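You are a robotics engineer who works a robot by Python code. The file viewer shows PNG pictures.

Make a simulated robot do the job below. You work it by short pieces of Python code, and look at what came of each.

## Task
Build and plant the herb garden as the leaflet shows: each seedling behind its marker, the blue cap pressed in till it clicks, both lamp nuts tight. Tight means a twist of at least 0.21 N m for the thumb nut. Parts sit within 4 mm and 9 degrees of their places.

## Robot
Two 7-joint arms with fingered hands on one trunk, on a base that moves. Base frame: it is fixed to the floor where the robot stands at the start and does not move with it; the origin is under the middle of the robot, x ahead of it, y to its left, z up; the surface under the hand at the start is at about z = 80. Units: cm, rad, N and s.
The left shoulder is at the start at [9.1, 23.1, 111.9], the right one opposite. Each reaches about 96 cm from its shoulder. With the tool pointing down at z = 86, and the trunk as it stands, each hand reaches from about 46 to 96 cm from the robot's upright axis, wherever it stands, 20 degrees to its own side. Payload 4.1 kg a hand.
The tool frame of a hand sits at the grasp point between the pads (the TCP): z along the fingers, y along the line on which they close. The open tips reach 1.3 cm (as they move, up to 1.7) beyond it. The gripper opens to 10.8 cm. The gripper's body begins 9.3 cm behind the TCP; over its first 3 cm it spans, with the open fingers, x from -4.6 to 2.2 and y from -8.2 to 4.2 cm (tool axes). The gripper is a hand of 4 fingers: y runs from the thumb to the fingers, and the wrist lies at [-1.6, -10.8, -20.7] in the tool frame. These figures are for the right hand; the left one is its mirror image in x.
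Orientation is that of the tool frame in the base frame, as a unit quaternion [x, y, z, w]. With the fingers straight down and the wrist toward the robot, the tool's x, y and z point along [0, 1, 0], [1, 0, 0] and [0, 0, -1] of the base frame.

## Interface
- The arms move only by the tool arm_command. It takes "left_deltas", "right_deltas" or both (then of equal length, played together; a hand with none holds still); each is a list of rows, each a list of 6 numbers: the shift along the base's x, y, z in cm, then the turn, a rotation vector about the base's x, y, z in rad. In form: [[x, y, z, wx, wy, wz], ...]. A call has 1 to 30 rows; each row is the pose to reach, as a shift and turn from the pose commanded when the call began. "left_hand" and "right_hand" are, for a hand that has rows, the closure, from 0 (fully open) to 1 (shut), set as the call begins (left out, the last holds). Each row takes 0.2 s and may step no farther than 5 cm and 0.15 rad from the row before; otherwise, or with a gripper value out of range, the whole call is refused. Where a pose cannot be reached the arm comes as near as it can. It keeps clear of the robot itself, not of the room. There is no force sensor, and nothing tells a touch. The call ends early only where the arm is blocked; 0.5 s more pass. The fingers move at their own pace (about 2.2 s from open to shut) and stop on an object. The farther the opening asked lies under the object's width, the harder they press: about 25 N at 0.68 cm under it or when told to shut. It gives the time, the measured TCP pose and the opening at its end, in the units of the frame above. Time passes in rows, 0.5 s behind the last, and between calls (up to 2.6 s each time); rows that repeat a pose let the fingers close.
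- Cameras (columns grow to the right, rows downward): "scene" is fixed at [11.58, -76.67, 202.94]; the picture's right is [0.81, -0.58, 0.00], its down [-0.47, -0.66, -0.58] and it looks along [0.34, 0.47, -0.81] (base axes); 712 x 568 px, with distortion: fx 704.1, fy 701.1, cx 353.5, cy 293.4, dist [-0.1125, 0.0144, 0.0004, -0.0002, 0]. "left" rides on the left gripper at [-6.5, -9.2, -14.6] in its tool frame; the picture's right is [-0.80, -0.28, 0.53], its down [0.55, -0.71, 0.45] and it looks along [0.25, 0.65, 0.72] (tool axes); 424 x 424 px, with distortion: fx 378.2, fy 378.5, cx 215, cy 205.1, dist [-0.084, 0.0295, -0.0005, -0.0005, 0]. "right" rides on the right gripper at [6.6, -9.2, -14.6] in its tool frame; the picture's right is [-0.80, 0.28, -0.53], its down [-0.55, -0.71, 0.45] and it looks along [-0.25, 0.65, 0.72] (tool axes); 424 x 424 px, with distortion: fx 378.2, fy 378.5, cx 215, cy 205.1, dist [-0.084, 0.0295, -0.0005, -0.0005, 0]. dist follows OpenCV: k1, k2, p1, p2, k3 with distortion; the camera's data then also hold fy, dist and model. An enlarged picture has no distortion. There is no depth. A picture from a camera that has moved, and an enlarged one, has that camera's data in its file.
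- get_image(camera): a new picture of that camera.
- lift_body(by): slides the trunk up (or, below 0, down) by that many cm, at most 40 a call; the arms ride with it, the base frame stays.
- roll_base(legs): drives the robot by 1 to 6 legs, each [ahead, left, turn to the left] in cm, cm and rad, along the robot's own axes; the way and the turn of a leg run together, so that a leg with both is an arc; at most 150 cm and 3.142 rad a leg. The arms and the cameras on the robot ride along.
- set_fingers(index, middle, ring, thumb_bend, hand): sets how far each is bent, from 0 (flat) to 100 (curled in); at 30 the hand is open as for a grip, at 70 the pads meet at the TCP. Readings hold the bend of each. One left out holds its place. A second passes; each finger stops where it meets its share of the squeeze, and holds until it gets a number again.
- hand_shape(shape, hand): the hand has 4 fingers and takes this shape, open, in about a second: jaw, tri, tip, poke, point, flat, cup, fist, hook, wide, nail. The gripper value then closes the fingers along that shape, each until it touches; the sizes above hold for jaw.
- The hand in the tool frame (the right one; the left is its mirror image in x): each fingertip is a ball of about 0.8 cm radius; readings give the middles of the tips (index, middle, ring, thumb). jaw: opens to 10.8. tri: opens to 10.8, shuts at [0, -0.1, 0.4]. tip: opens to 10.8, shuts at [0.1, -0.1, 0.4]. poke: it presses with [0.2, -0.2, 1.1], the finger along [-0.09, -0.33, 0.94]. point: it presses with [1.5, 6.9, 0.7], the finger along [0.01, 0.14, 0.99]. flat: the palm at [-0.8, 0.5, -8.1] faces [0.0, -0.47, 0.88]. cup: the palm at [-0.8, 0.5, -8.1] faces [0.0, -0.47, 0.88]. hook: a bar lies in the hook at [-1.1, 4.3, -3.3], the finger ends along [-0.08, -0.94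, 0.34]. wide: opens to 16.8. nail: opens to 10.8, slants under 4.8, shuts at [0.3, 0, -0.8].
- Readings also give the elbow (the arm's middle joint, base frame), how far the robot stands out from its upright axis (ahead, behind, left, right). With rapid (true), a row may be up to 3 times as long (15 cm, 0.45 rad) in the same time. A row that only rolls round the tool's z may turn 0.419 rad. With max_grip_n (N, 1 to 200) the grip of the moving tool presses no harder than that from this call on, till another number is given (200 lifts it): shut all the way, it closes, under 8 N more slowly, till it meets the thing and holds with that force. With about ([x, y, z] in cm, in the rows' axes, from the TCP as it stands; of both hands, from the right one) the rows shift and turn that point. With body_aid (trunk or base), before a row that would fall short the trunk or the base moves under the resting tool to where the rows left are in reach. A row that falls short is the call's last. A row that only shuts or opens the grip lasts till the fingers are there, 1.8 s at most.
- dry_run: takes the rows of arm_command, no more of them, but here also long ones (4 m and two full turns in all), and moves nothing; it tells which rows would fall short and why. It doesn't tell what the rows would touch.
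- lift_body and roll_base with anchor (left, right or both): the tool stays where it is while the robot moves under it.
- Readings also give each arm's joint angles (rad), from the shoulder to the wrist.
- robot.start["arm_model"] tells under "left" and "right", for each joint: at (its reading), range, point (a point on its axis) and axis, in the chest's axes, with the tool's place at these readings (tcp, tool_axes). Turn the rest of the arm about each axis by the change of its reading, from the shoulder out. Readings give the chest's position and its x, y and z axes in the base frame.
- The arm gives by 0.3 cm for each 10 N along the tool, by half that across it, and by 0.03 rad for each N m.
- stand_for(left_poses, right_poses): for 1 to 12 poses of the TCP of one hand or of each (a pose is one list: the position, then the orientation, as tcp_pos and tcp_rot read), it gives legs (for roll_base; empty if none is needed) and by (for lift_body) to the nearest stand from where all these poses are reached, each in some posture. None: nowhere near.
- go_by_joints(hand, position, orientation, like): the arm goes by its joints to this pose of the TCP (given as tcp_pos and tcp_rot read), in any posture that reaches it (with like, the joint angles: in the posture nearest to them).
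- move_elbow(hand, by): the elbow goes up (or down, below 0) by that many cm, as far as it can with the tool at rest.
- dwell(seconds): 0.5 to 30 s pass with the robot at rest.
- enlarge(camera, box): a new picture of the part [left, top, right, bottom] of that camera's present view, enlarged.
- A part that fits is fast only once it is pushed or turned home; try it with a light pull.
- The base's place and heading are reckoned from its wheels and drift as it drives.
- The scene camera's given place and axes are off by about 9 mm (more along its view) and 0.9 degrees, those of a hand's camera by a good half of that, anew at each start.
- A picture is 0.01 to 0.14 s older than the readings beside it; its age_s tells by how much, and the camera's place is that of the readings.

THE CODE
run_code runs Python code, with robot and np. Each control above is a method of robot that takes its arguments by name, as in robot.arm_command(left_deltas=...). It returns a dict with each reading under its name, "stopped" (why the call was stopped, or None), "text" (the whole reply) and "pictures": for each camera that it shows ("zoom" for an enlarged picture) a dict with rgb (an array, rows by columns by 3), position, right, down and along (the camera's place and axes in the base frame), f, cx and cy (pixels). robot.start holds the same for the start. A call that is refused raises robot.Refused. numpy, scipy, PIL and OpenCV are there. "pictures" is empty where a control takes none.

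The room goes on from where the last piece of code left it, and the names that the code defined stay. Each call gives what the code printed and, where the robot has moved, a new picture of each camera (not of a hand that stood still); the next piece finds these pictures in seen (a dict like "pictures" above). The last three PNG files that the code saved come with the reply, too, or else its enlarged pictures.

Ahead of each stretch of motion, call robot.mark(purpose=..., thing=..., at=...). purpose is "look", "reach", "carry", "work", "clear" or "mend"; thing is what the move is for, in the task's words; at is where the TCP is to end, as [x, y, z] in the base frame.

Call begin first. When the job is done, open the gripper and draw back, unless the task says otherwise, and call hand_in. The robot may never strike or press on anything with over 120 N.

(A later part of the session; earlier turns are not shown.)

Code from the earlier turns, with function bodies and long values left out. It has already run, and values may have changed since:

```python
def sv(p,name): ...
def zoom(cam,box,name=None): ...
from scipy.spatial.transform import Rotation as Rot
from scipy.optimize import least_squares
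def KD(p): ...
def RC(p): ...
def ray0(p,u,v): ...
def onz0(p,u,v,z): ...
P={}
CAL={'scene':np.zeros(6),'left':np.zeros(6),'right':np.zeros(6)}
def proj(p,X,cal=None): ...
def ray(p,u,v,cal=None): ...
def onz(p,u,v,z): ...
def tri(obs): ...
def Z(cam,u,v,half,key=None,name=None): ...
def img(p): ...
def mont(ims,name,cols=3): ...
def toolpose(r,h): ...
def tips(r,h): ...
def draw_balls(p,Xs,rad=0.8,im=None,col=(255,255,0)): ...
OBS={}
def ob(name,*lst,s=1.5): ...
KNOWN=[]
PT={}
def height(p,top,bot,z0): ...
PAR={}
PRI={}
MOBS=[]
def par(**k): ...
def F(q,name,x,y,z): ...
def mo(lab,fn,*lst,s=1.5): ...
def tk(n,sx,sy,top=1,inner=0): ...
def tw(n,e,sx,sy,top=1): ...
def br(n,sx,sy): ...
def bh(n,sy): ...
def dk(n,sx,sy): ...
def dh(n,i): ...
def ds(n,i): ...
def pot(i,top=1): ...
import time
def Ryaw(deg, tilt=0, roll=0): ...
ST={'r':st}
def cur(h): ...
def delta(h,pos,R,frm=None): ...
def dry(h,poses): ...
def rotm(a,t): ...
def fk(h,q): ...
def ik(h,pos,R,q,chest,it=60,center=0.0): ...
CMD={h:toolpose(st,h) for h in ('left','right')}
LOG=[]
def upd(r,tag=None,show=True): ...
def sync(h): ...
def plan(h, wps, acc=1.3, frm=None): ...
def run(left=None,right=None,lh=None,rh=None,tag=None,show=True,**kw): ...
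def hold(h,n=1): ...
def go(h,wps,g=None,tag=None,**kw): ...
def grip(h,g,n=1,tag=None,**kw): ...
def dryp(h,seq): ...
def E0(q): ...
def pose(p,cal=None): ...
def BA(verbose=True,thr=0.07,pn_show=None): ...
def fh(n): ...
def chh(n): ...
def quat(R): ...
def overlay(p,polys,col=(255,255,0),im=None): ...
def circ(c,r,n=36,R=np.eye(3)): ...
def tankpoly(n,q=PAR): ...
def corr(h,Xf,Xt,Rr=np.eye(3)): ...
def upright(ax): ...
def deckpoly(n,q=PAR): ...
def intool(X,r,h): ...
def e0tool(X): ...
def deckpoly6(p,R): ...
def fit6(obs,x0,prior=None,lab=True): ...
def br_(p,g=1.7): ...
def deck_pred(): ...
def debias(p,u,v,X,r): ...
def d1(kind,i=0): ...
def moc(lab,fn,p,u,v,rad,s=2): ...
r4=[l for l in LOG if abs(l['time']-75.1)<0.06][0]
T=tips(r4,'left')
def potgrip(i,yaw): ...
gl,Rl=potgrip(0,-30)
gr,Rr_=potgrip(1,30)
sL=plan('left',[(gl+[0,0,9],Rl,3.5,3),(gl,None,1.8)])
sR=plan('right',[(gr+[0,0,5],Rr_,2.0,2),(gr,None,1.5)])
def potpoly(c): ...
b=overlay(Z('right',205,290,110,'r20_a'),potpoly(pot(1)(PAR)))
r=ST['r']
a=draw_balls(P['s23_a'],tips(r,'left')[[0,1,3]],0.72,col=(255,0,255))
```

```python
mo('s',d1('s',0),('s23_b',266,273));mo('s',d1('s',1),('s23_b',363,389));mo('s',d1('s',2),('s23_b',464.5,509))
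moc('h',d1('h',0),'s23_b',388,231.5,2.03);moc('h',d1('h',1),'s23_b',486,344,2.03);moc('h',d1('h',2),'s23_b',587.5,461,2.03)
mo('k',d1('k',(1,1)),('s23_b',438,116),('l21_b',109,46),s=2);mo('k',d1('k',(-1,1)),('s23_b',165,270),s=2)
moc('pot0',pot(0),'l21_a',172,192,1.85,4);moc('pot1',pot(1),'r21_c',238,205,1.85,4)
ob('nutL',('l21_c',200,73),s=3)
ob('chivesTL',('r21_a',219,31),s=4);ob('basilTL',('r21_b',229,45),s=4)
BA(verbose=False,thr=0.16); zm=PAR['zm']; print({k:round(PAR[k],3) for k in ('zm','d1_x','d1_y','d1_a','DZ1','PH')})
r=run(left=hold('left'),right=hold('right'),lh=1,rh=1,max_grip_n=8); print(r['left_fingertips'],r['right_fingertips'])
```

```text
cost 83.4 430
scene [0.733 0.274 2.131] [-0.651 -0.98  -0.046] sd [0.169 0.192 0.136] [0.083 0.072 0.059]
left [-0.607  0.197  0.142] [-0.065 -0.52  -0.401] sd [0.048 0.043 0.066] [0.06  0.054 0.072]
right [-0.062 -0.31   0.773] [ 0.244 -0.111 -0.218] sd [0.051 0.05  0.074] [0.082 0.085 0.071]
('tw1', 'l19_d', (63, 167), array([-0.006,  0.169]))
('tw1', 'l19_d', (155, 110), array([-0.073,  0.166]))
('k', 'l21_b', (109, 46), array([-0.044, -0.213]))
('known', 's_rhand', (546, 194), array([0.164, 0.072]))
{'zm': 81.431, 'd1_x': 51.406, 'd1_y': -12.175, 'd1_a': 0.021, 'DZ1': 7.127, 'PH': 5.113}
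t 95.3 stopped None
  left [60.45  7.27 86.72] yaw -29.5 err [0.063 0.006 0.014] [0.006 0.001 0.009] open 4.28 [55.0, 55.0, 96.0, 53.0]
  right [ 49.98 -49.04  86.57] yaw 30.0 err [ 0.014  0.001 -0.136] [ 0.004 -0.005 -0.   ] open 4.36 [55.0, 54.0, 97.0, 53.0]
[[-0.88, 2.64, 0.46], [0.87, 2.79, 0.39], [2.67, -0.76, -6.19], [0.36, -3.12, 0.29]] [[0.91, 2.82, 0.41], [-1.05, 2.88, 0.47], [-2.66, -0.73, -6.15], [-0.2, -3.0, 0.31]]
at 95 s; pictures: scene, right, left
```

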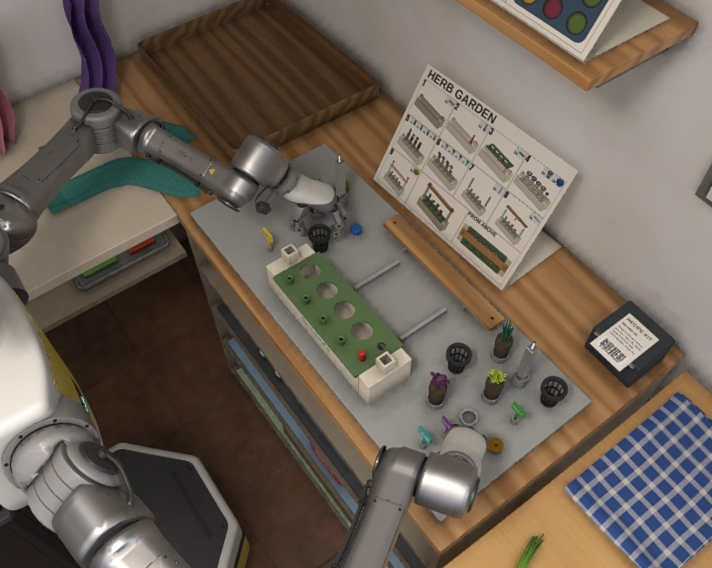

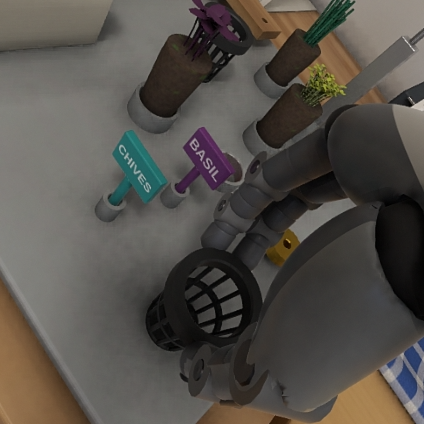

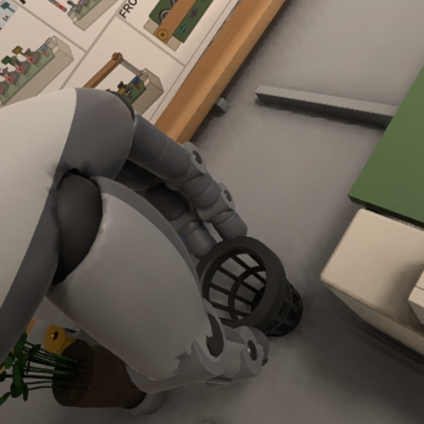

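```python
def holepose(i,yaw,cy=0.0,z=89.85):
    R=Ryaw(yaw); c=d1('h',i)(PAR); return np.array([c[0],c[1],z])-cy*R[:,1],R
hl,Rl=holepose(0,-30,-0.12)
robot.mark(purpose='carry',thing='net pots',at=[float(x) for x in hl])
pl,pr=CMD['left'][1],CMD['right'][1]
sL=plan('left',[([pl[0],pl[1],96.8],None,2.8,2),([hl[0],hl[1],96.8],Rl,2.8,1.5),([hl[0],hl[1],93],None,1.3,0.5),(hl,None,1.0)])
sR=plan('right',[([pr[0],pr[1],98.5],None,2.5,3),([52,-36,98.5],None,2.0)])
print(len(sL),len(sR))
r=run(left=sL,right=sR); print(r['left_fingertips'])
Z('scene',310,265,48,None,'a.png')
```

```text
14 12
t 98.6 stopped None
  left [52.5  -1.37 89.78] yaw -29.5 err [-0.197  0.041 -0.07 ] [0.006 0.001 0.009] open 4.11 [56.0, 55.0, 100.0, 55.0]
  right [ 52.02 -36.01  98.54] yaw 30.0 err [ 0.02 -0.01  0.04] [ 0.004 -0.005 -0.   ] open 4.17 [56.0, 55.0, 100.0, 55.0]
[[-1.01, 2.7, 0.36], [0.87, 2.79, 0.39], [2.71, -0.38, -7.14], [0.36, -3.12, 0.29]]
at 99 s; pictures: scene, right, left, a.png
```

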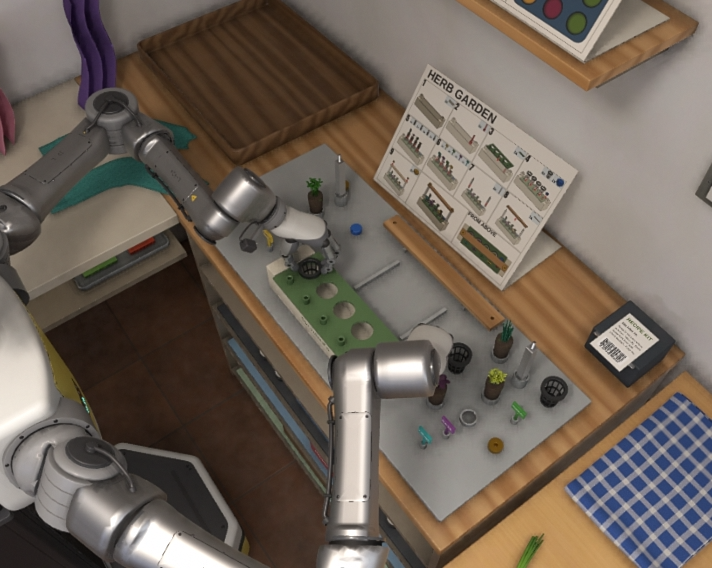

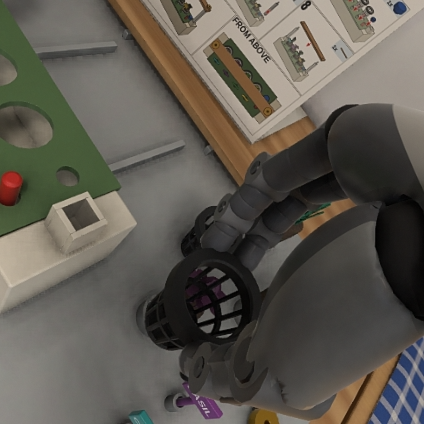

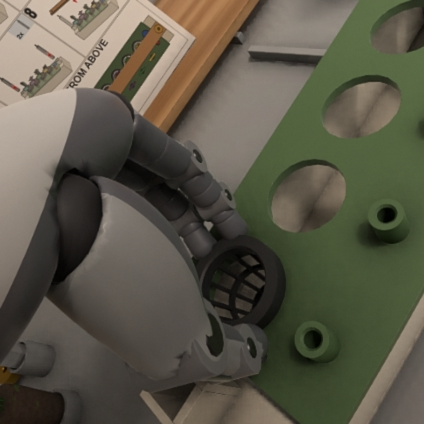

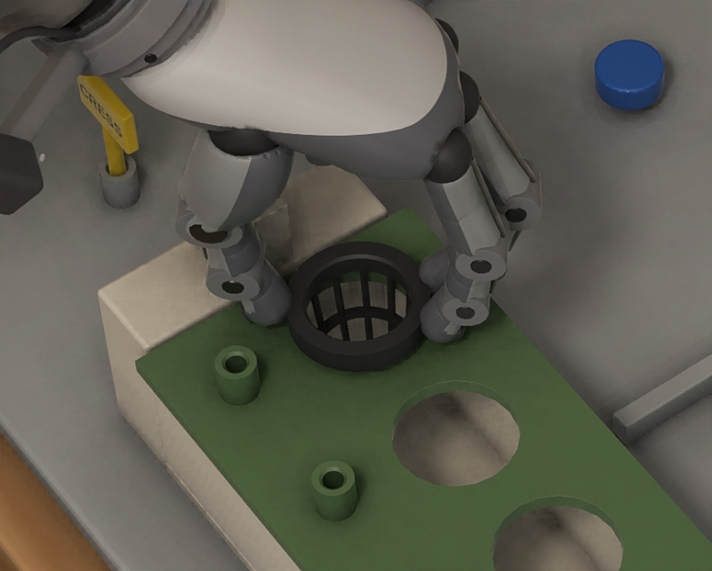

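```python
Z('right',65,200,62,'r22_a');Z('left',370,200,54,'l22_a');Z('left',315,340,42,'l22_b')
r=grip('left',0.47,max_grip_n=200,show=False)
cap=PT['cap']; Rc_=Ryaw(-35); gc=cap+[0,0,0.07]-0.13*Rc_[:,1]
hr,Rr_=holepose(1,30,0.0)
robot.mark(purpose='carry',thing='net pot',at=[float(x) for x in hr])
pl=CMD['left'][1]
sL=plan('left',[([pl[0],pl[1],94.5],None,2.5,2),([gc[0],gc[1],93],Rc_,3.5,3),(gc+[0,0,4],None,2.0)])
sR=plan('right',[([hr[0],hr[1],97.5],Rr_,2.6,2),([hr[0],hr[1],93],None,1.3,0.5),(hr,None,1.0)])
print(len(sL),len(sR))
r=run(left=sL,right=sR)
mont([P['r22_a'],P['l22_a'],P['l22_b']],'b.png')
Z('scene',335,275,65,None,'a.png')
```

```text
11 18
t 105.2 stopped None
  left [69.1   6.42 87.02] yaw -34.7 err [ 0.043 -0.018 -0.038] [-0.001  0.002  0.005] open 5.76 [48.0, 48.0, 95.0, 49.0]
  right [52.82 -7.09 89.93] yaw 30.0 err [0.107 0.062 0.08 ] [ 0.004 -0.005 -0.   ] open 4.08 [55.0, 54.0, 100.0, 55.0]
at 105 s; pictures: scene, right, left, b.png, a.png
```

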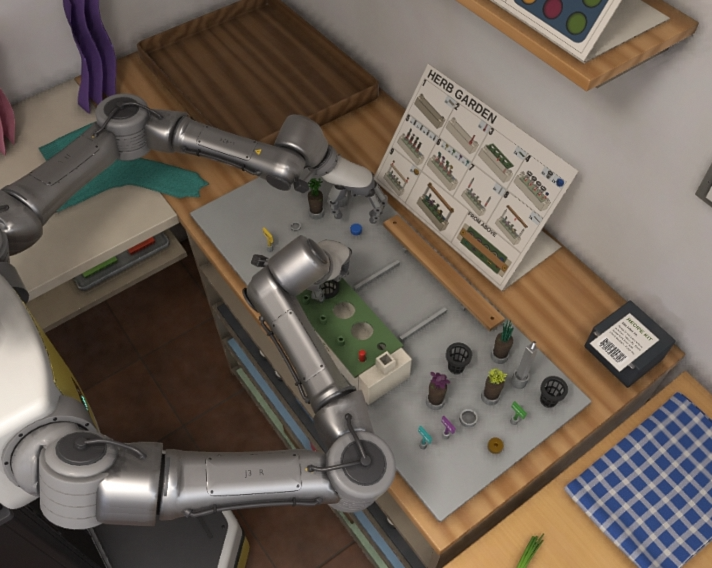

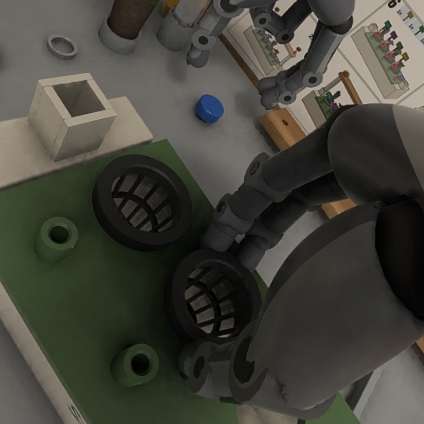

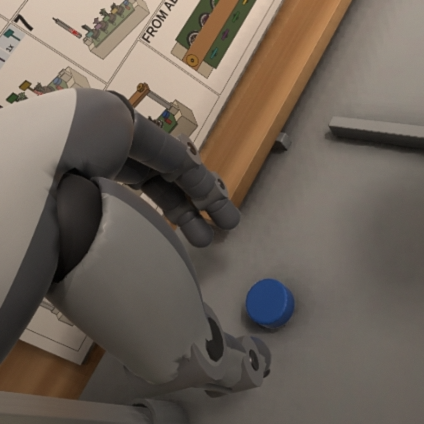

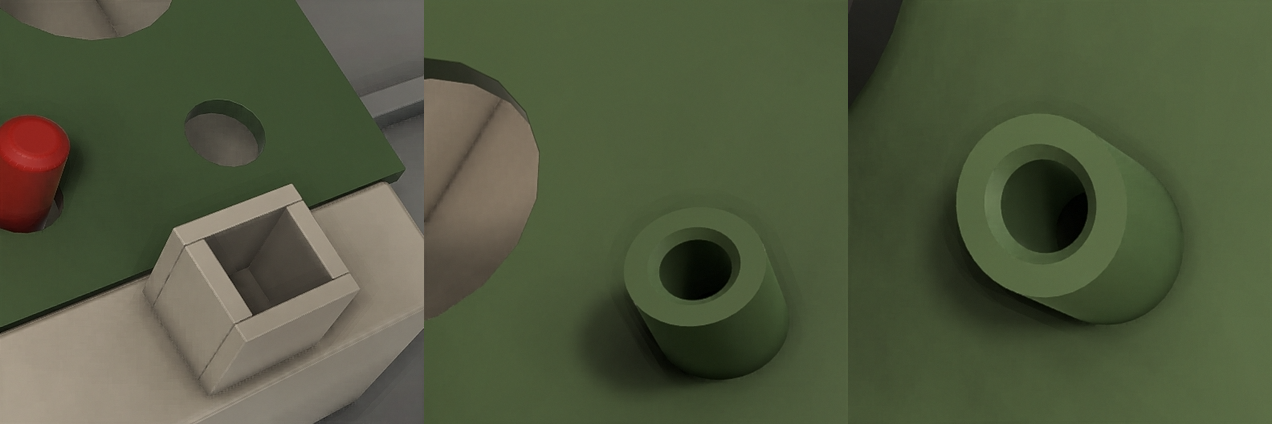

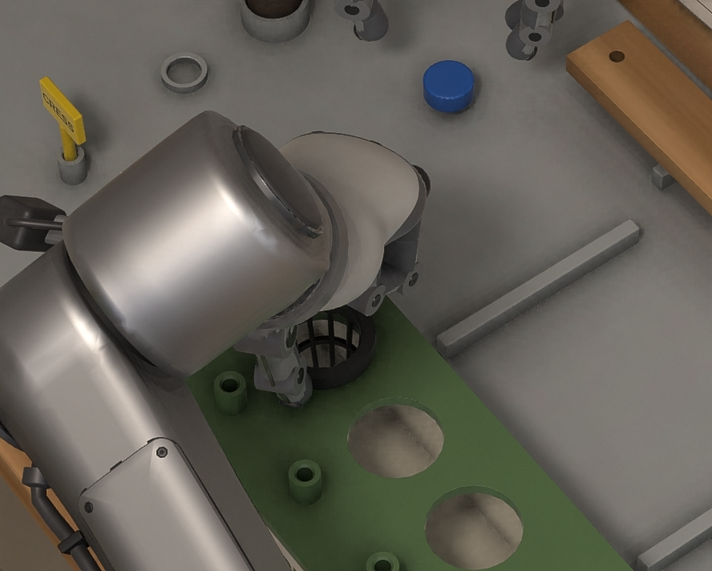

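```python
Z('right',75,115,48,'r23_a');Z('right',60,238,36,'r23_b');Z('right',137,362,36,'r23_c');Z('right',230,85,50,'r23_d');Z('left',268,302,36,'l23_a');Z('right',110,45,62,'r23_e')
r=ST['r']
mont([P['r23_a'],P['r23_b'],P['r23_c'],draw_balls(P['r23_d'],tips(r,'left')[[0,1,3]],0.72),P['l23_a'],P['r23_e']],'a.png')
print(proj(P['r23_d'],tips(r,'left')))
```

```text
[[ 374.64   274.439]
 [ 359.95   218.19 ]
 [ 374.94  -183.861]
 [  80.804   91.085]]
at 105 s; pictures: a.png
```

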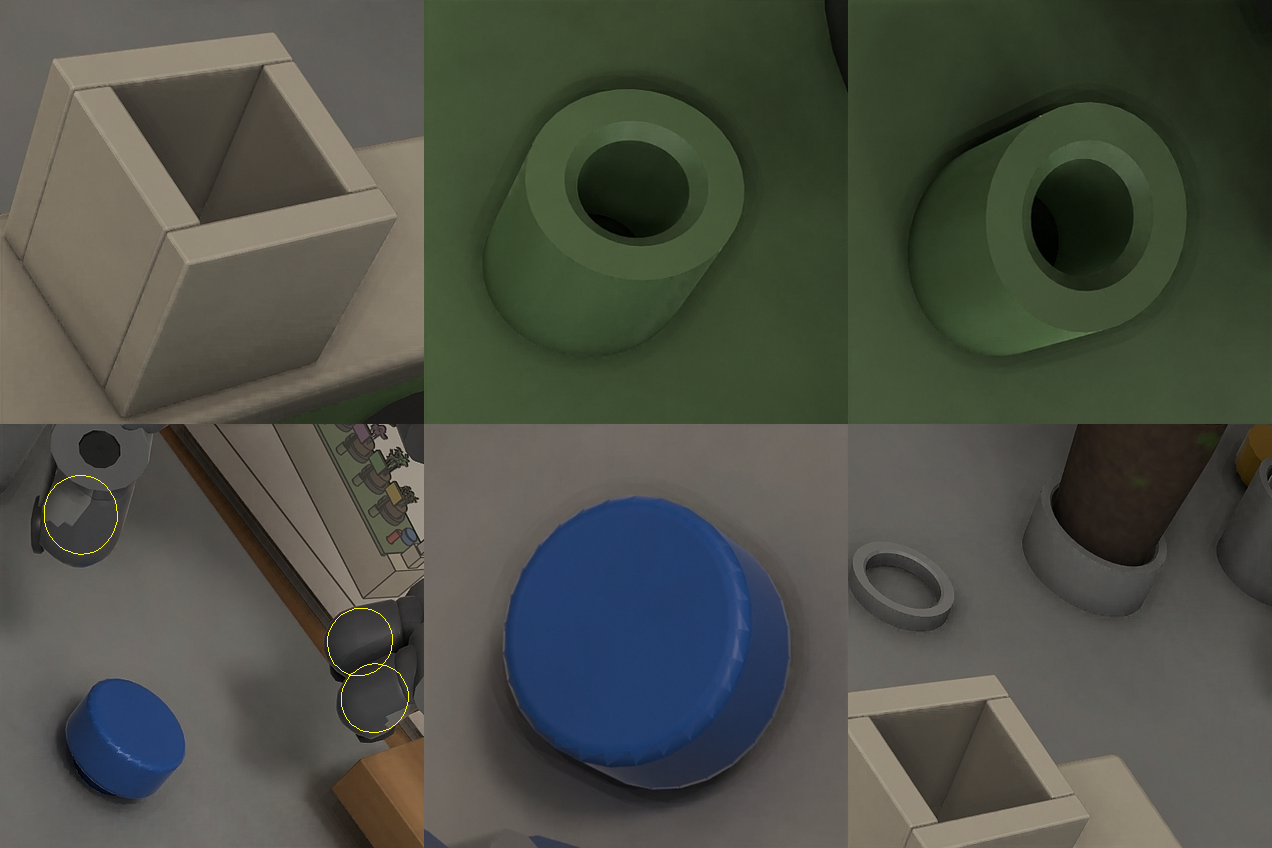

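```python
for (sx,sy),uv in {(-1,1):(174,228),(1,1):(293,183),(1,-1):(359,288),(-1,-1):(244,342)}.items(): mo('tw1',tw('t1',-1,sx,sy),('r22_a',*uv),s=2.5)
mo('c',d1('c'),('r22_a',225,132.5));mo('k',d1('k',(1,-1)),('r22_a',405,171),s=2)
mo('s',d1('s',1),('l22_a',271,266.5),('r23_c',239,217),s=2);mo('s',d1('s',0),('l22_b',194,205),('r23_b',211,184),s=2)
for (sx,sy),uv in {(-1,1):(53,59),(1,1):(274,32),(1,-1):(397,217),(-1,-1):(187,265)}.items(): mo('tw1',tw('t1',1,sx,sy),('r23_a',*uv),s=4)
ob('cap',('r23_d',135,294),('l23_a',203,206),s=3);ob('ring',('r23_e',54,155),s=2)
BA(verbose=False,thr=0.16); zm=PAR['zm']; print({k:round(PAR[k],3) for k in ('zm','d1_x','d1_y','d1_a','DZ1','PH','TS','TH','TT','t1_x','t1_y','HS','DSh')},PT['cap'])
cap=PT['cap']; print(onz(P['l23_a'],203,206,cap[2]-0.05))
```

```text
cost 101.4 464
scene [0.708 0.174 2.156] [-0.708 -0.951 -0.166] sd [0.163 0.183 0.121] [0.078 0.069 0.051]
left [-0.529  0.142  0.224] [-0.158 -0.575 -0.537] sd [0.043 0.041 0.059] [0.054 0.051 0.064]
right [-0.016 -0.379  0.867] [ 0.186 -0.179 -0.216] sd [0.044 0.042 0.064] [0.077 0.08  0.069]
('cap', 'l0_pot', (175, 74), array([-0.184,  0.03 ]))
('tw1', 'l19_d', (63, 167), array([0.002, 0.171]))
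('tw1', 'l19_d', (155, 110), array([-0.055,  0.163]))
('known', 'l0_fing2', (95, 333), array([-0.165, -0.033]))
('known', 's1_rhand', (564, 224), array([0.023, 0.183]))
{'zm': 81.318, 'd1_x': 51.451, 'd1_y': -12.199, 'd1_a': 0.023, 'DZ1': 7.139, 'PH': 5.152, 'TS': 2.442, 'TH': 7.119, 'TT': 2.863, 't1_x': 51.445, 't1_y': -12.134, 'HS': 31.15, 'DSh': 1.462} [69.224  6.442 82.838]
[69.292  6.52  82.788]
at 105 s; pictures: none, as the robot has not moved
```

```python
STOP={}
def skey(p): return (p['cam'],)+tuple(np.round(p['position'],2))
def pose(p,cal=None,own=False):
    cal=CAL if cal is None else cal
    R,C=RC(p); x=cal[p['cam']]; R,C=R@Rot.from_rotvec(x[3:]).as_matrix(), C+R@x[:3]
    if p.get('ep0'): A,b=E0(PAR); R,C=A@R,A@C+b
    k=skey(p)
    if k in STOP and USESTOP[0]:
        y=STOP[k]; Q=Rot.from_rotvec(y[3:]).as_matrix(); c0=C+12*R[:,2]; R,C=Q@R,c0+Q@(C-c0)+y[:3]
    return R,C
USESTOP=[False]
def BA(verbose=True,thr=0.08,st_t=0.07,st_r=0.003):
    names=[n for n in OBS if len(OBS[n])>1]; pn=list(PAR); cams=['scene','left','right']
    allp=sorted({o_[0] for n in names for o_ in OBS[n]}|{m[2] for m in MOBS}|{k[0] for k in KNOWN})
    used={o_[0] for n in names for o_ in OBS[n]}|{m[2] for m in MOBS}
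    stops=sorted({skey(P[k]) for k in used if P[k]['cam']!='scene'})
    o=18+len(pn); o2=o+3*len(names)
    x0=np.concatenate([CAL[c] for c in cams]+[[PAR[n] for n in pn]]+[PT[n] if n in PT else tri([o_[:3] for o_ in OBS[n]])[0] for n in names]+[STOP.get(k,np.zeros(6)) for k in stops])
    rows=[(n,None,p,u,v,s) for n in names for p,u,v,s in OBS[n]]+list(MOBS)+[('known',X,p,u,v,s*P[p]['f']/np.linalg.norm(X-P[p]['position'])*(1.5 if P[p]['cam']=='scene' else 1)) for p,u,v,X,s in KNOWN]
    nfree=sum(len(OBS[n]) for n in names); nm=len(MOBS)
    Rb=np.array([RC(P[r[2]])[0] for r in rows]); Cb=np.array([RC(P[r[2]])[1] for r in rows]); Ks=np.array([KD(P[r[2]])[0] for r in rows]); Ds=np.array([KD(P[r[2]])[1] for r in rows])
    ci=np.array([cams.index(P[r[2]]['cam']) for r in rows]); ep=np.array([bool(P[r[2]].get('ep0')) and r[0]!='known' for r in rows])
    si=np.array([stops.index(skey(P[r[2]])) if (P[r[2]]['cam']!='scene' and r[0]!='known') else len(stops) for r in rows])
    UV=np.array([r[3:5] for r in rows],float); SG=np.array([r[5] for r in rows],float); fi=[names.index(r[0]) for r in rows[:nfree]]
    XK=np.array([r[1] for r in rows[nfree+nm:]]); ke=np.array([r[2] in ('s_lhand','s_rhand') for r in rows[nfree+nm:]])
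    pm=np.array([PRI[n][0] for n in pn]); ps=np.array([PRI[n][1] for n in pn]); memo={}
    def res(x,lab=False):
        cal=x[:18].reshape(3,6); key=x[18:o].tobytes(); q=dict(zip(pn,x[18:o]))
        if key not in memo:
            if len(memo)>300: memo.clear()
            memo[key]=np.array([m[1](q) for m in MOBS])
        A,b=E0(q); XKK=np.where(ke[:,None],XK@A.T+b,XK)
        X=np.r_[x[o:o2].reshape(-1,3)[fi],memo[key],XKK]
        R=Rb@Rot.from_rotvec(cal[:,3:]).as_matrix()[ci]; C=Cb+np.einsum('nij,nj->ni',Rb,cal[ci,:3])
        R=np.where(ep[:,None,None],A@R,R); C=np.where(ep[:,None],C@A.T+b,C)
        Y=np.r_[x[o2:].reshape(-1,6),np.zeros((1,6))]; Q=Rot.from_rotvec(Y[:,3:]).as_matrix()[si]; c0=C+12*R[:,:,2]
        C=c0+np.einsum('nij,nj->ni',Q,C-c0)+Y[si,:3]; R=Q@R
        W=np.einsum('nji,nj->ni',R,X-C); a=W[:,0]/W[:,2]; b_=W[:,1]/W[:,2]; r2=a*a+b_*b_; kk=1+Ds[:,0]*r2+Ds[:,1]*r2*r2
        uv=np.c_[Ks[:,0,0]*(a*kk+2*Ds[:,2]*a*b_+Ds[:,3]*(r2+2*a*a))+Ks[:,0,2],Ks[:,1,1]*(b_*kk+Ds[:,2]*(r2+2*b_*b_)+2*Ds[:,3]*a*b_)+Ks[:,1,2]]
        e=uv-UV
        if lab: return e/(Ks[:,0,0]/W[:,2])[:,None]
        return np.r_[(e/SG[:,None]).ravel(),cal[0]/[.8,.8,1.3,.013,.013,.013],(cal[1:]/[.45,.45,.6,.008,.008,.008]).ravel(),(x[18:o]-pm)/ps,(Y[:-1]/([st_t]*3+[st_r]*3)).ravel()]
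    s=least_squares(res,x0,loss='soft_l1',f_scale=1.5,x_scale='jac',max_nfev=25,ftol=1e-5)
    for i,c in enumerate(cams): CAL[c]=s.x[6*i:6*i+6].copy()
    for i,n in enumerate(pn): PAR[n]=float(s.x[18+i])
    for i,n in enumerate(names): PT[n]=s.x[o+3*i:o+3+3*i].copy()
    for i,k in enumerate(stops): STOP[k]=s.x[o2+6*i:o2+6*i+6].copy()
    sd=np.sqrt(np.diag(np.linalg.inv(s.jac.T@s.jac)))
    print('cost',round(s.cost,1),len(s.fun)-len(s.x))
    for i,c in enumerate(cams): print(c,CAL[c][:3],np.degrees(CAL[c][3:]),'sd',sd[6*i:6*i+3],np.degrees(sd[6*i+3:6*i+6]))
    if verbose:
        print(', '.join('%s=%.3f(%.2f)'%(n,PAR[n],sd[18+i]) for i,n in enumerate(pn)))
        for i,n in enumerate(names): print(n,PT[n],sd[o+3*i:o+3+3*i])
        for k in stops: print([float(v) if not isinstance(v,str) else v for v in k],STOP[k][:3].round(2),(STOP[k][3:]*1000).round(1))
    for r_,e in zip(rows,res(s.x,True)):
        if np.abs(e).max()>thr: print(r_[0],r_[2],np.round(r_[3:5]),e.round(2))
t0=time.time(); BA(); print(time.time()-t0); zm=PAR['zm']
```

```text
cost 63.4 462
scene [0.509 0.216 1.998] [-0.698 -0.876 -0.167] sd [0.217 0.214 0.17 ] [0.091 0.095 0.076]
left [-0.493  0.157  0.247] [-0.155 -0.615 -0.489] sd [0.058 0.053 0.084] [0.117 0.121 0.109]
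right [-0.043 -0.323  0.824] [ 0.231 -0.084 -0.25 ] sd [0.061 0.057 0.086] [0.131 0.136 0.11 ]
zm=81.277(0.10), t0_x=60.179(0.08), t0_y=27.419(0.07), t0_a=-1.552(0.00), TL=34.281(0.07), TW=9.842(0.04), TH=7.146(0.07), TB=3.111(0.04), TS=2.466(0.02), TT=2.859(0.04), HS=31.200(0.04), b0_x=76.974(0.08), b0_y=-13.448(0.05), b0_a=0.029(0.00), BZ=2.473(0.09), BL=34.351(0.06), BW=3.942(0.05), d0_x=65.979(0.06), d0_y=-13.756(0.04), d0_a=0.029(0.00), DZ=2.205(0.08), DL=27.750(0.04), DW=11.162(0.04), DHx=1.401(0.02), DHy=10.806(0.02), DP=5.810(0.01), DSx=-3.399(0.02), DSh=1.479(0.03), PH=5.199(0.09), p0_x=60.452(0.07), p0_y=7.239(0.06), p1_x=50.086(0.08), p1_y=-49.075(0.06), p2_x=75.216(0.11), p2_y=-48.246(0.08), p3_x=65.535(0.08), p3_y=-32.561(0.06), e_x=-0.045(0.07), e_y=-0.004(0.12), e_a=0.001(0.00), FHx=-2.204(0.03), FHy=-11.626(0.03), CHx=2.199(0.03), CHy=-11.621(0.02), t1_x=51.416(0.05), t1_y=-12.131(0.04), t1_a=0.027(0.00), d1_x=51.436(0.06), d1_y=-12.169(0.04), d1_a=0.021(0.00), DZ1=7.135(0.09)
cap [69.192  6.423 82.878] [0.078 0.058 0.103]
leafBR [ 85.49  -23.684  80.377] [0.183 0.09  0.197]
leafframeBR [ 85.644 -22.819  81.215] [0.128 0.07  0.137]
nutR [ 60.695 -49.562  82.549] [0.084 0.062 0.108]
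floatTop [ 60.29  -42.443  89.853] [0.085 0.053 0.112]
studR [ 73.281 -42.068  96.077] [0.099 0.057 0.091]
basilTL [ 54.953 -41.041  87.188] [0.071 0.051 0.095]
chivesTL [ 50.445 -40.169  87.172] [0.074 0.055 0.116]
ring [59.157 15.588 81.689] [0.071 0.064 0.085]
cressM [51.225 13.302 87.123] [0.075 0.077 0.101]
['left', 39.98, -20.45, 109.93] [-0.07  0.02 -0.01] [0.8 1.4 1.5]
['left', 41.57, -2.61, 104.65] [-0.01 -0.04 -0.05] [-0.2 -0.1  0.2]
['left', 42.36, -7.28, 130.78] [0. 0. 0.] [ 0.2  0.3 -0. ]
['left', 42.68, -19.6, 111.68] [ 0.   -0.05 -0.01] [-2.3 -1.2  1. ]
['left', 49.21, 6.1, 101.35] [ 0.09 -0.03  0.09] [-0.4 -0.5  0.7]
['left', 51.8, -2.8, 130.77] [-0.    0.02  0.02] [ 2.  -0.2 -1.6]
['left', 53.02, 36.52, 117.63] [0.01 0.01 0.01] [-0.1  0.3  0. ]
['left', 57.06, -21.42, 100.48] [ 0.    0.09 -0.  ] [ 0.7  0.1 -0.8]
['left', 57.91, 6.39, 101.84] [-0.02 -0.08 -0.01] [-1.2  0.3 -0.3]
['right', 35.78, -38.07, 117.63] [-0.07 -0.02  0.02] [0.1 0.2 0.8]
['right', 38.53, -47.9, 101.21] [ 0.04 -0.07 -0.01] [-0.9 -0.1 -0.3]
['right', 40.29, -17.08, 108.49] [ 0.01  0.01 -0.02] [1.3 1.4 1.2]
['right', 40.73, -34.91, 113.03] [-0.02 -0.   -0.02] [-0.2  0.8  1.8]
['right', 40.75, -42.2, 111.57] [ 0.01  0.02 -0.  ] [ 0.6 -0.4  0. ]
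['right', 41.44, -5.98, 104.29] [0.03 0.1  0.03] [-0.7 -0.6 -2.7]
['right', 45.01, -33.52, 117.67] [ 0.02 -0.01  0.02] [-0.6 -3.7  0. ]
['right', 50.78, -35.76, 104.2] [-0.03  0.03 -0.04] [ 0.2  0.7 -0.6]
cap l1_a [126. 326.] [-0.1   0.02]
cap r23_d [135 294] [0.02 0.11]
basilTL s_float [152 257] [ 0.04 -0.09]
tw s_tankN [167 165] [ 0.03 -0.08]
tw s_tankN [134 243] [0.06 0.1 ]
tw s_tankF [310  96] [ 0.03 -0.08]
tw s_tankF [355 133] [-0.03  0.09]
tw s_tankF [358 199] [-0.    0.09]
barNL s_barL [256 233] [-0.  -0.1]
bar l1_a [79 70] [0.04 0.1 ]
bar r1_d [144 198] [ 0.01 -0.14]
deckFL l2_a [103 409] [0.03 0.13]
pot3_ l2_d [258. 243.] [0.16 0.04]
t1 s2_tL [178 177] [ 0.05 -0.11]
tw1 l19_d [158 257] [-0.01 -0.09]
known l0_fing2 [344 188] [-0.12  0.01]
known l0_fing2 [227 270] [-0.17 -0.02]
known l0_fing2 [ 95 333] [-0.19 -0.04]
known s_lhand [170 426] [-0.03 -0.1 ]
known s_rhand [546 194] [0.02 0.12]
known s_rhand [137 386] [-0.02 -0.15]
known s1_lhand [555 305] [0.04 0.1 ]
known s1_rhand [564 224] [0.06 0.13]
2.254674196243286
at 105 s; pictures: none, as the robot has not moved
```

```python
r=grip('right',0.47,max_grip_n=200,show=False)
cap=PT['cap'].copy(); cap[:2]=(cap[:2]+onz(P['l23_a'],203,206,cap[2]-0.05)[:2])/2; gc=cap+[0,0,0.07]-0.13*Rc_[:,1]; print(gc)
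gr,Rr_=potgrip(3,10)
robot.mark(purpose='reach',thing='net pot and blue cap',at=[float(x) for x in gr])
pr=CMD['right'][1]
sR=plan('right',[([pr[0],pr[1],96.5],None,3.0,2.5),([gr[0],gr[1],96.5],Rr_,4.0,3),(gr,None,2.0)])
sL=plan('left',[(gc,None,0.8)])
print(len(sL),len(sR))
r=run(right=sR[:3],show=False) if False else None
r=run(left=hold('left',3)+sL,right=sR,lh=0.665,rh=0.41); print(r['left_fingertips'])
a=overlay(Z('left',235,285,70,'l24_a'),[circ(cap,1.19)]); b=overlay(Z('right',205,290,110,'r24_a'),potpoly(pot(3)(PAR)))
mont([draw_balls(P['l24_a'],tips(r,'left')[[0,1,3]],0.72,im=a,col=(255,0,255)),draw_balls(P['r24_a'],tips(r,'right')[[0,1,3]],0.72,im=b,col=(255,0,255))],'a.png')
Z('scene',335,260,60,'s24_a','b.png')
```

```text
[69.115  6.548 82.948]
6 15
t 110.2 stopped None
  left [69.18  6.51 82.96] yaw -34.7 err [ 0.065 -0.038  0.012] [0.002 0.001 0.005] open 3.58 [57.0, 57.0, 95.0, 57.0]
  right [ 65.52 -32.6   86.45] yaw 10.0 err [ 0.054 -0.027 -0.106] [ 0.003 -0.005 -0.   ] open 6.35 [46.0, 46.0, 95.0, 46.0]
[[-0.9, 2.64, 0.35], [0.99, 2.45, 0.38], [2.75, -0.87, -6.0], [0.24, -2.64, 0.28]]
at 110 s; pictures: scene, right, left, a.png, b.png
```

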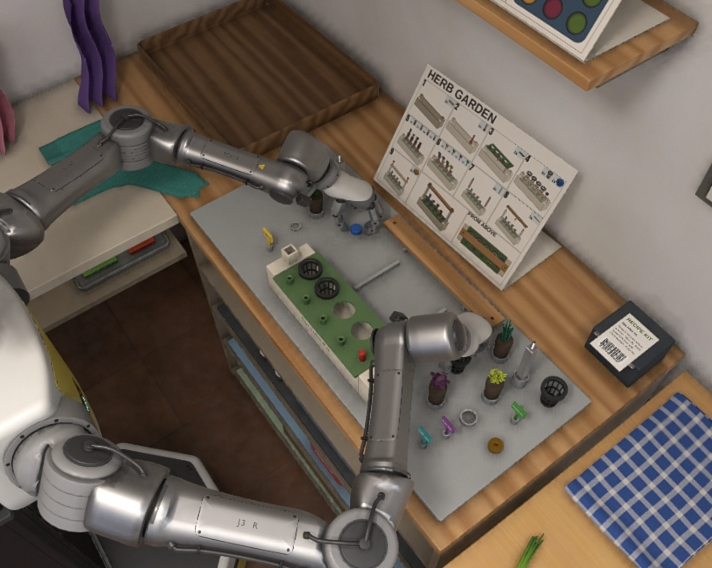

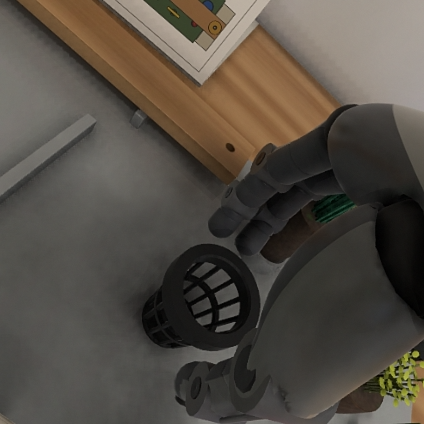

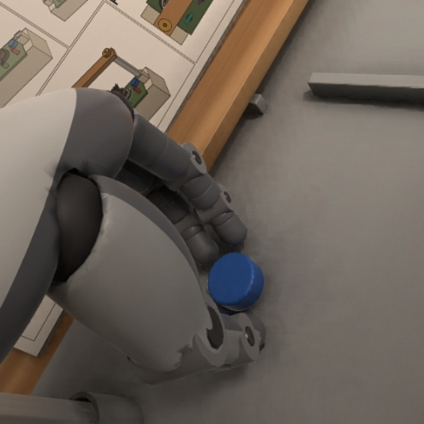

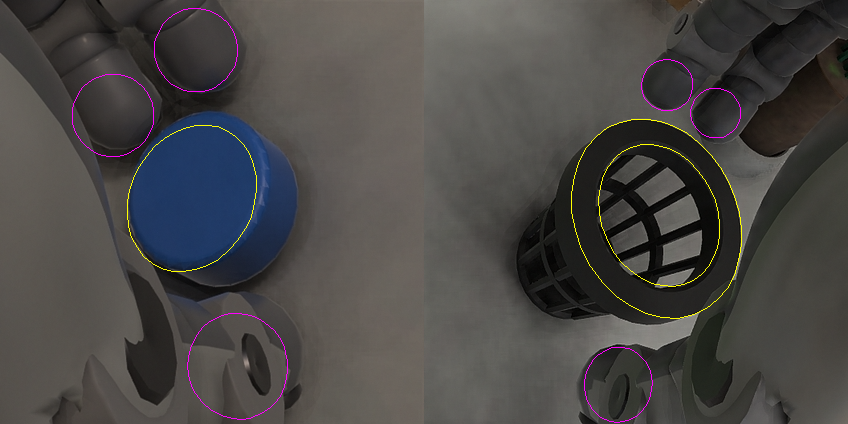

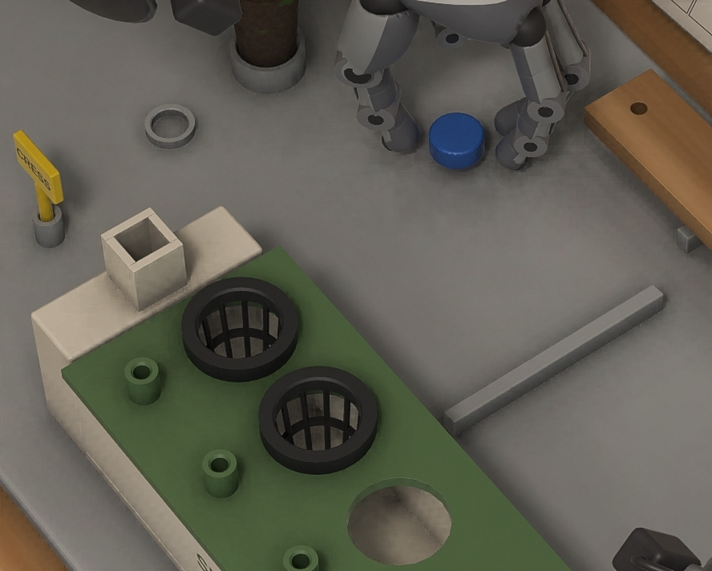

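```python
r=run(left=hold('left'),right=hold('right'),lh=1,rh=1,max_grip_n=8); print(r['left_fingertips'],r['right_fingertips'])
Z('left',235,285,45,'l25_a')
hr,Rr_=holepose(2,30,0.0,89.72)
robot.mark(purpose='carry',thing='net pot',at=[float(x) for x in hr])
pl,pr=CMD['left'][1],CMD['right'][1]
sR=plan('right',[([pr[0],pr[1],97],None,3.0,2.5),([hr[0],hr[1],97],Rr_,3.5,1.5),([hr[0],hr[1],93],None,1.4,0.5),(hr,None,1.0)])
sL=plan('left',[([pl[0],pl[1],90],None,1.5,3),([66,5,94],None,1.5)])
print(len(sL),len(sR))
r=run(left=sL,right=sR); print(r['left_fingertips'])
Z('left',235,285,45,'l25_b'); Z('scene',345,210,40,'s25_a')
mont([P['l25_a'],P['l25_b']],'a.png'); sv(P['s25_a'],'b.png')
```

```text
t 111.9 stopped None
  left [69.19  6.52 82.96] yaw -34.7 err [ 0.075 -0.028  0.012] [0.002 0.001 0.005] open 1.95 [63.0, 64.0, 99.0, 62.0]
  right [ 65.53 -32.6   86.49] yaw 10.0 err [ 0.064 -0.027 -0.066] [ 0.    -0.006 -0.   ] open 4.16 [55.0, 56.0, 98.0, 53.0]
[[-0.92, 1.74, 0.44], [0.96, 1.49, 0.47], [2.73, -0.74, -6.61], [0.07, -1.96, 0.27]] [[1.01, 2.8, 0.47], [-0.91, 2.7, 0.4], [-2.71, -0.73, -6.37], [-0.29, -3.02, 0.31]]
9 17
t 115.8 stopped None
  left [66.06  4.99 94.01] yaw -34.7 err [ 0.06 -0.01  0.01] [-0.001  0.002  0.005] open 1.87 [63.0, 64.0, 100.0, 62.0]
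  right [ 52.74 -12.88  89.69] yaw 29.9 err [-0.114  0.074 -0.03 ] [ 0.002 -0.004 -0.002] open 4.15 [56.0, 56.0, 100.0, 53.0]
[[-1.01, 1.7, 0.41], [0.96, 1.49, 0.47], [2.7, -0.38, -7.06], [0.07, -1.96, 0.27]]
at 116 s; pictures: scene, right, left, a.png, b.png
```

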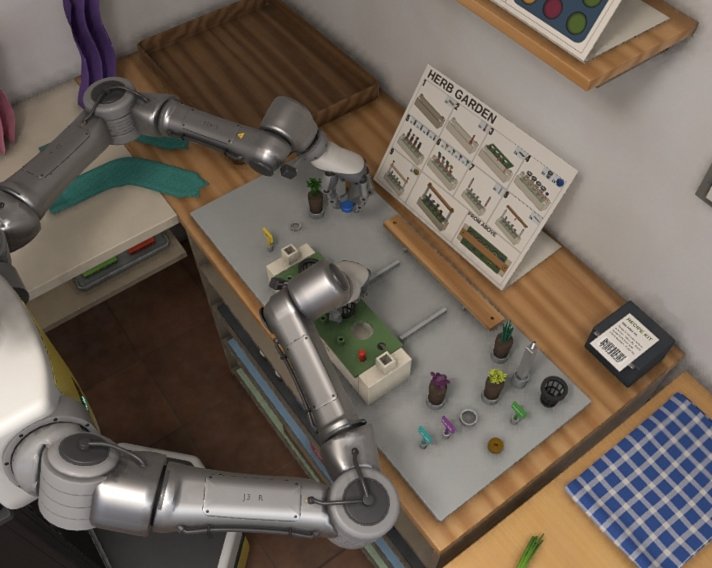

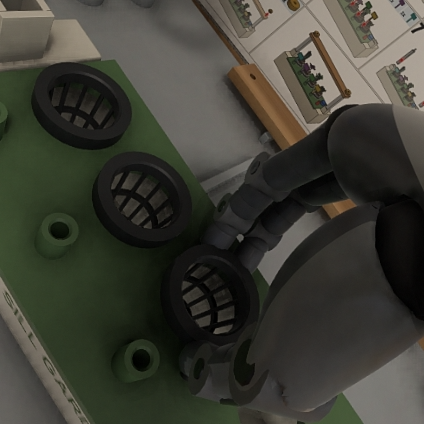

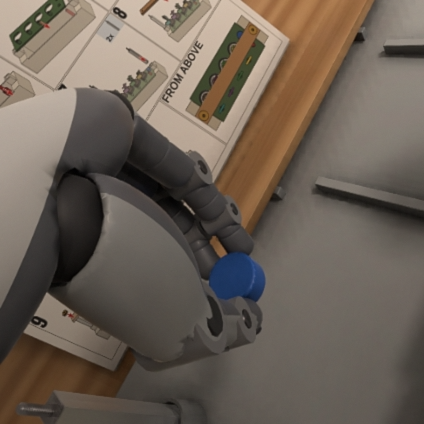

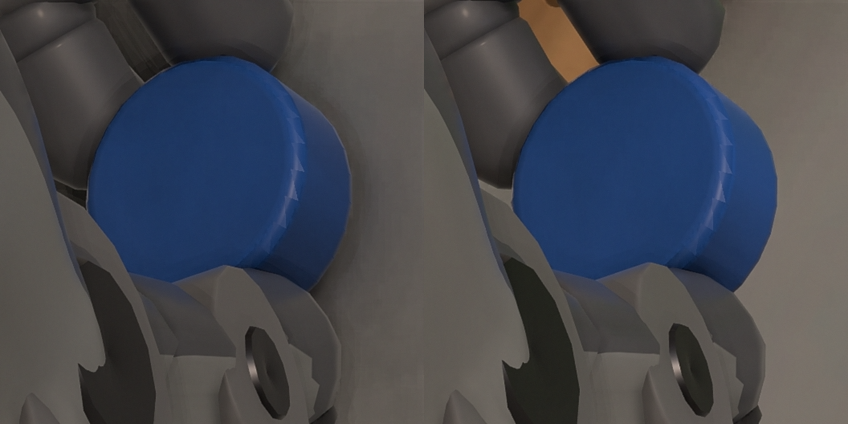

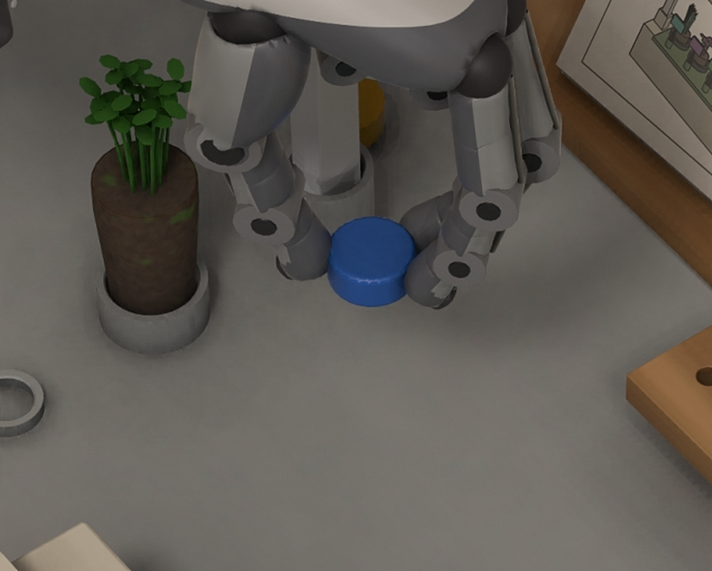

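```python
Z('right',137,360,36,'r25_c');Z('right',60,232,36,'r25_b')
Rg,tg=cur('left'); X,e=tri([('l25_b',196.5,176),('s25_a',372,250)]); print('cap in tool',Rg.T@(X-tg),e)
cap_t=Rg.T@(X-tg)
r=grip('right',0.47,max_grip_n=200,show=False)
gr,Rr_=potgrip(2,0)
chole=d1('c')(PAR); print(chole)
robot.mark(purpose='carry',thing='blue cap',at=[float(chole[0]),float(chole[1]),89.7])
pr=CMD['right'][1]
sR=plan('right',[([pr[0],pr[1],99.5],None,3.5,4),([gr[0],gr[1]-0.3,99.5],Rr_,4.4,3),(gr,None,2.2)])
Rc_=Ryaw(-35); hov=chole+[0,0,2.9]-Rc_@cap_t
sL=plan('left',[([hov[0]+1,hov[1]+1,94.5],Rc_,3.0,2),(hov,None,1.2)])
print(len(sL),len(sR))
r=run(right=sR,left=hold('left',5)+sL,rh=0.41); print(r['left_fingertips'])
Z('left',245,290,55,'l26_a'); Z('scene',378,340,40,'s26_a')
b=overlay(Z('right',205,290,110,'r26_a'),potpoly(pot(2)(PAR)))
mont([overlay(P['l26_a'],[circ(chole,0.8)]),b,P['r25_b'],P['r25_c']],'a.png',2); overlay(P['s26_a'],[circ(chole,0.8)]).save('b.png')
```

```text
cap in tool [-0.167  0.001  0.146] [0.016, 0.016]
[ 53.883 -23.74   88.411]
14 19
t 122.5 stopped None
  left [ 53.99 -23.66  91.29] yaw -34.7 err [ 0.012 -0.057 -0.167] [0.002 0.001 0.005] open 1.89 [63.0, 64.0, 100.0, 62.0]
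  right [ 75.18 -48.11  86.47] yaw 0.0 err [ 0.034  0.136 -0.086] [-0.001 -0.007  0.   ] open 6.27 [46.0, 46.0, 95.0, 47.0]
[[-1.05, 1.68, 0.4], [0.89, 1.61, 0.53], [2.7, -0.5, -7.01], [0.07, -1.96, 0.27]]
at 123 s; pictures: scene, right, left, a.png, b.png
```

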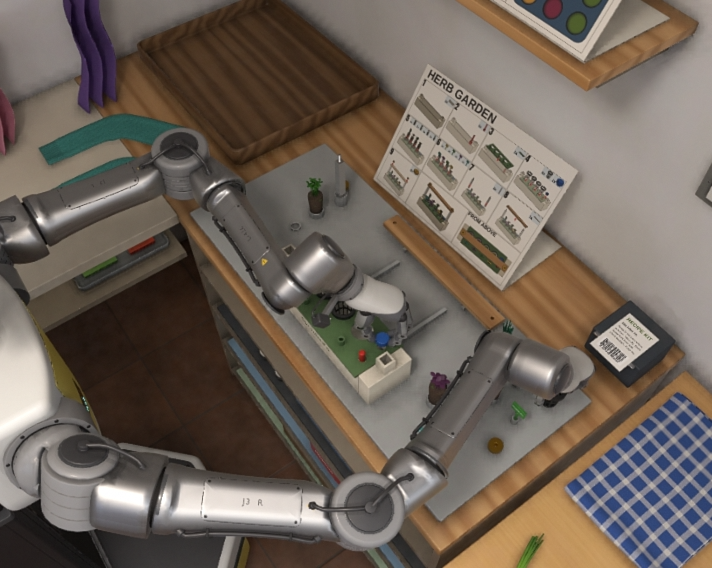

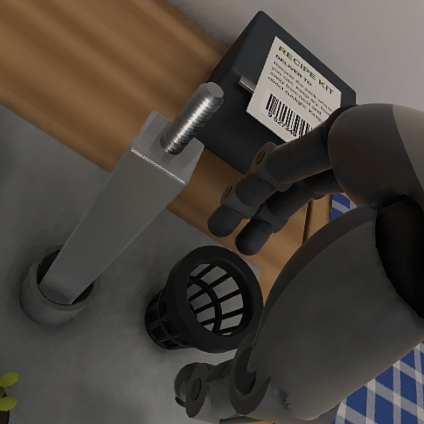

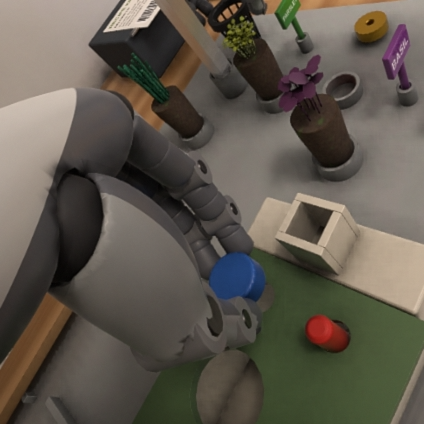

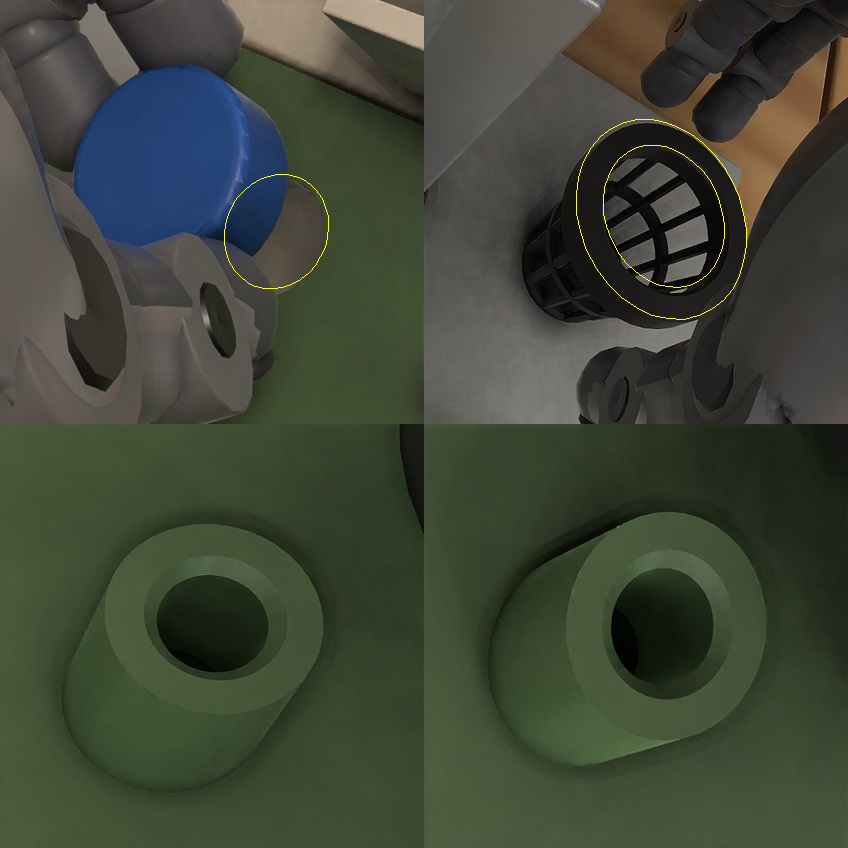

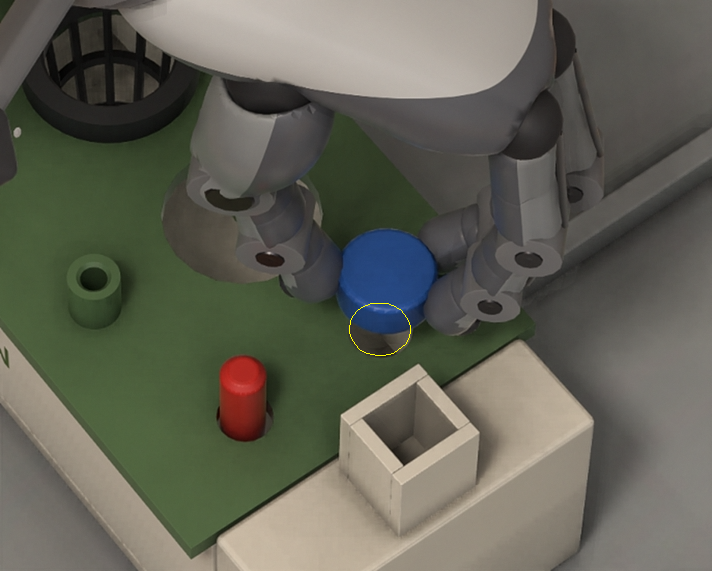

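```python
mo('s',d1('s',1),('r25_b',214,195),s=2);mo('s',d1('s',2),('r25_c',242,202),s=2)
Xc,e=tri([('l26_a',162,162),('s26_a',388.5,272)]); Xh,e2=tri([('l26_a',277,237),('s26_a',380,329.5)]); print(Xc,e,Xh,e2,Xc-Xh)
Z('left',315,235,48,'l26_b');Z('left',330,120,70,'l26_c');Z('left',180,100,70,'l26_d');Z('left',270,60,60,'l26_e');Z('left',380,60,44,'l26_f');Z('right',130,190,125,'r26_b')
mont([P['l26_b'],P['l26_c'],P['l26_d'],P['l26_e'],P['l26_f'],P['r26_b']],'a.png')
```

```text
[ 54.092 -23.745  91.172] [0.036, 0.036] [ 53.933 -23.673  88.235] [0.013, 0.013] [ 0.159 -0.072  2.937]
at 123 s; pictures: a.png
```

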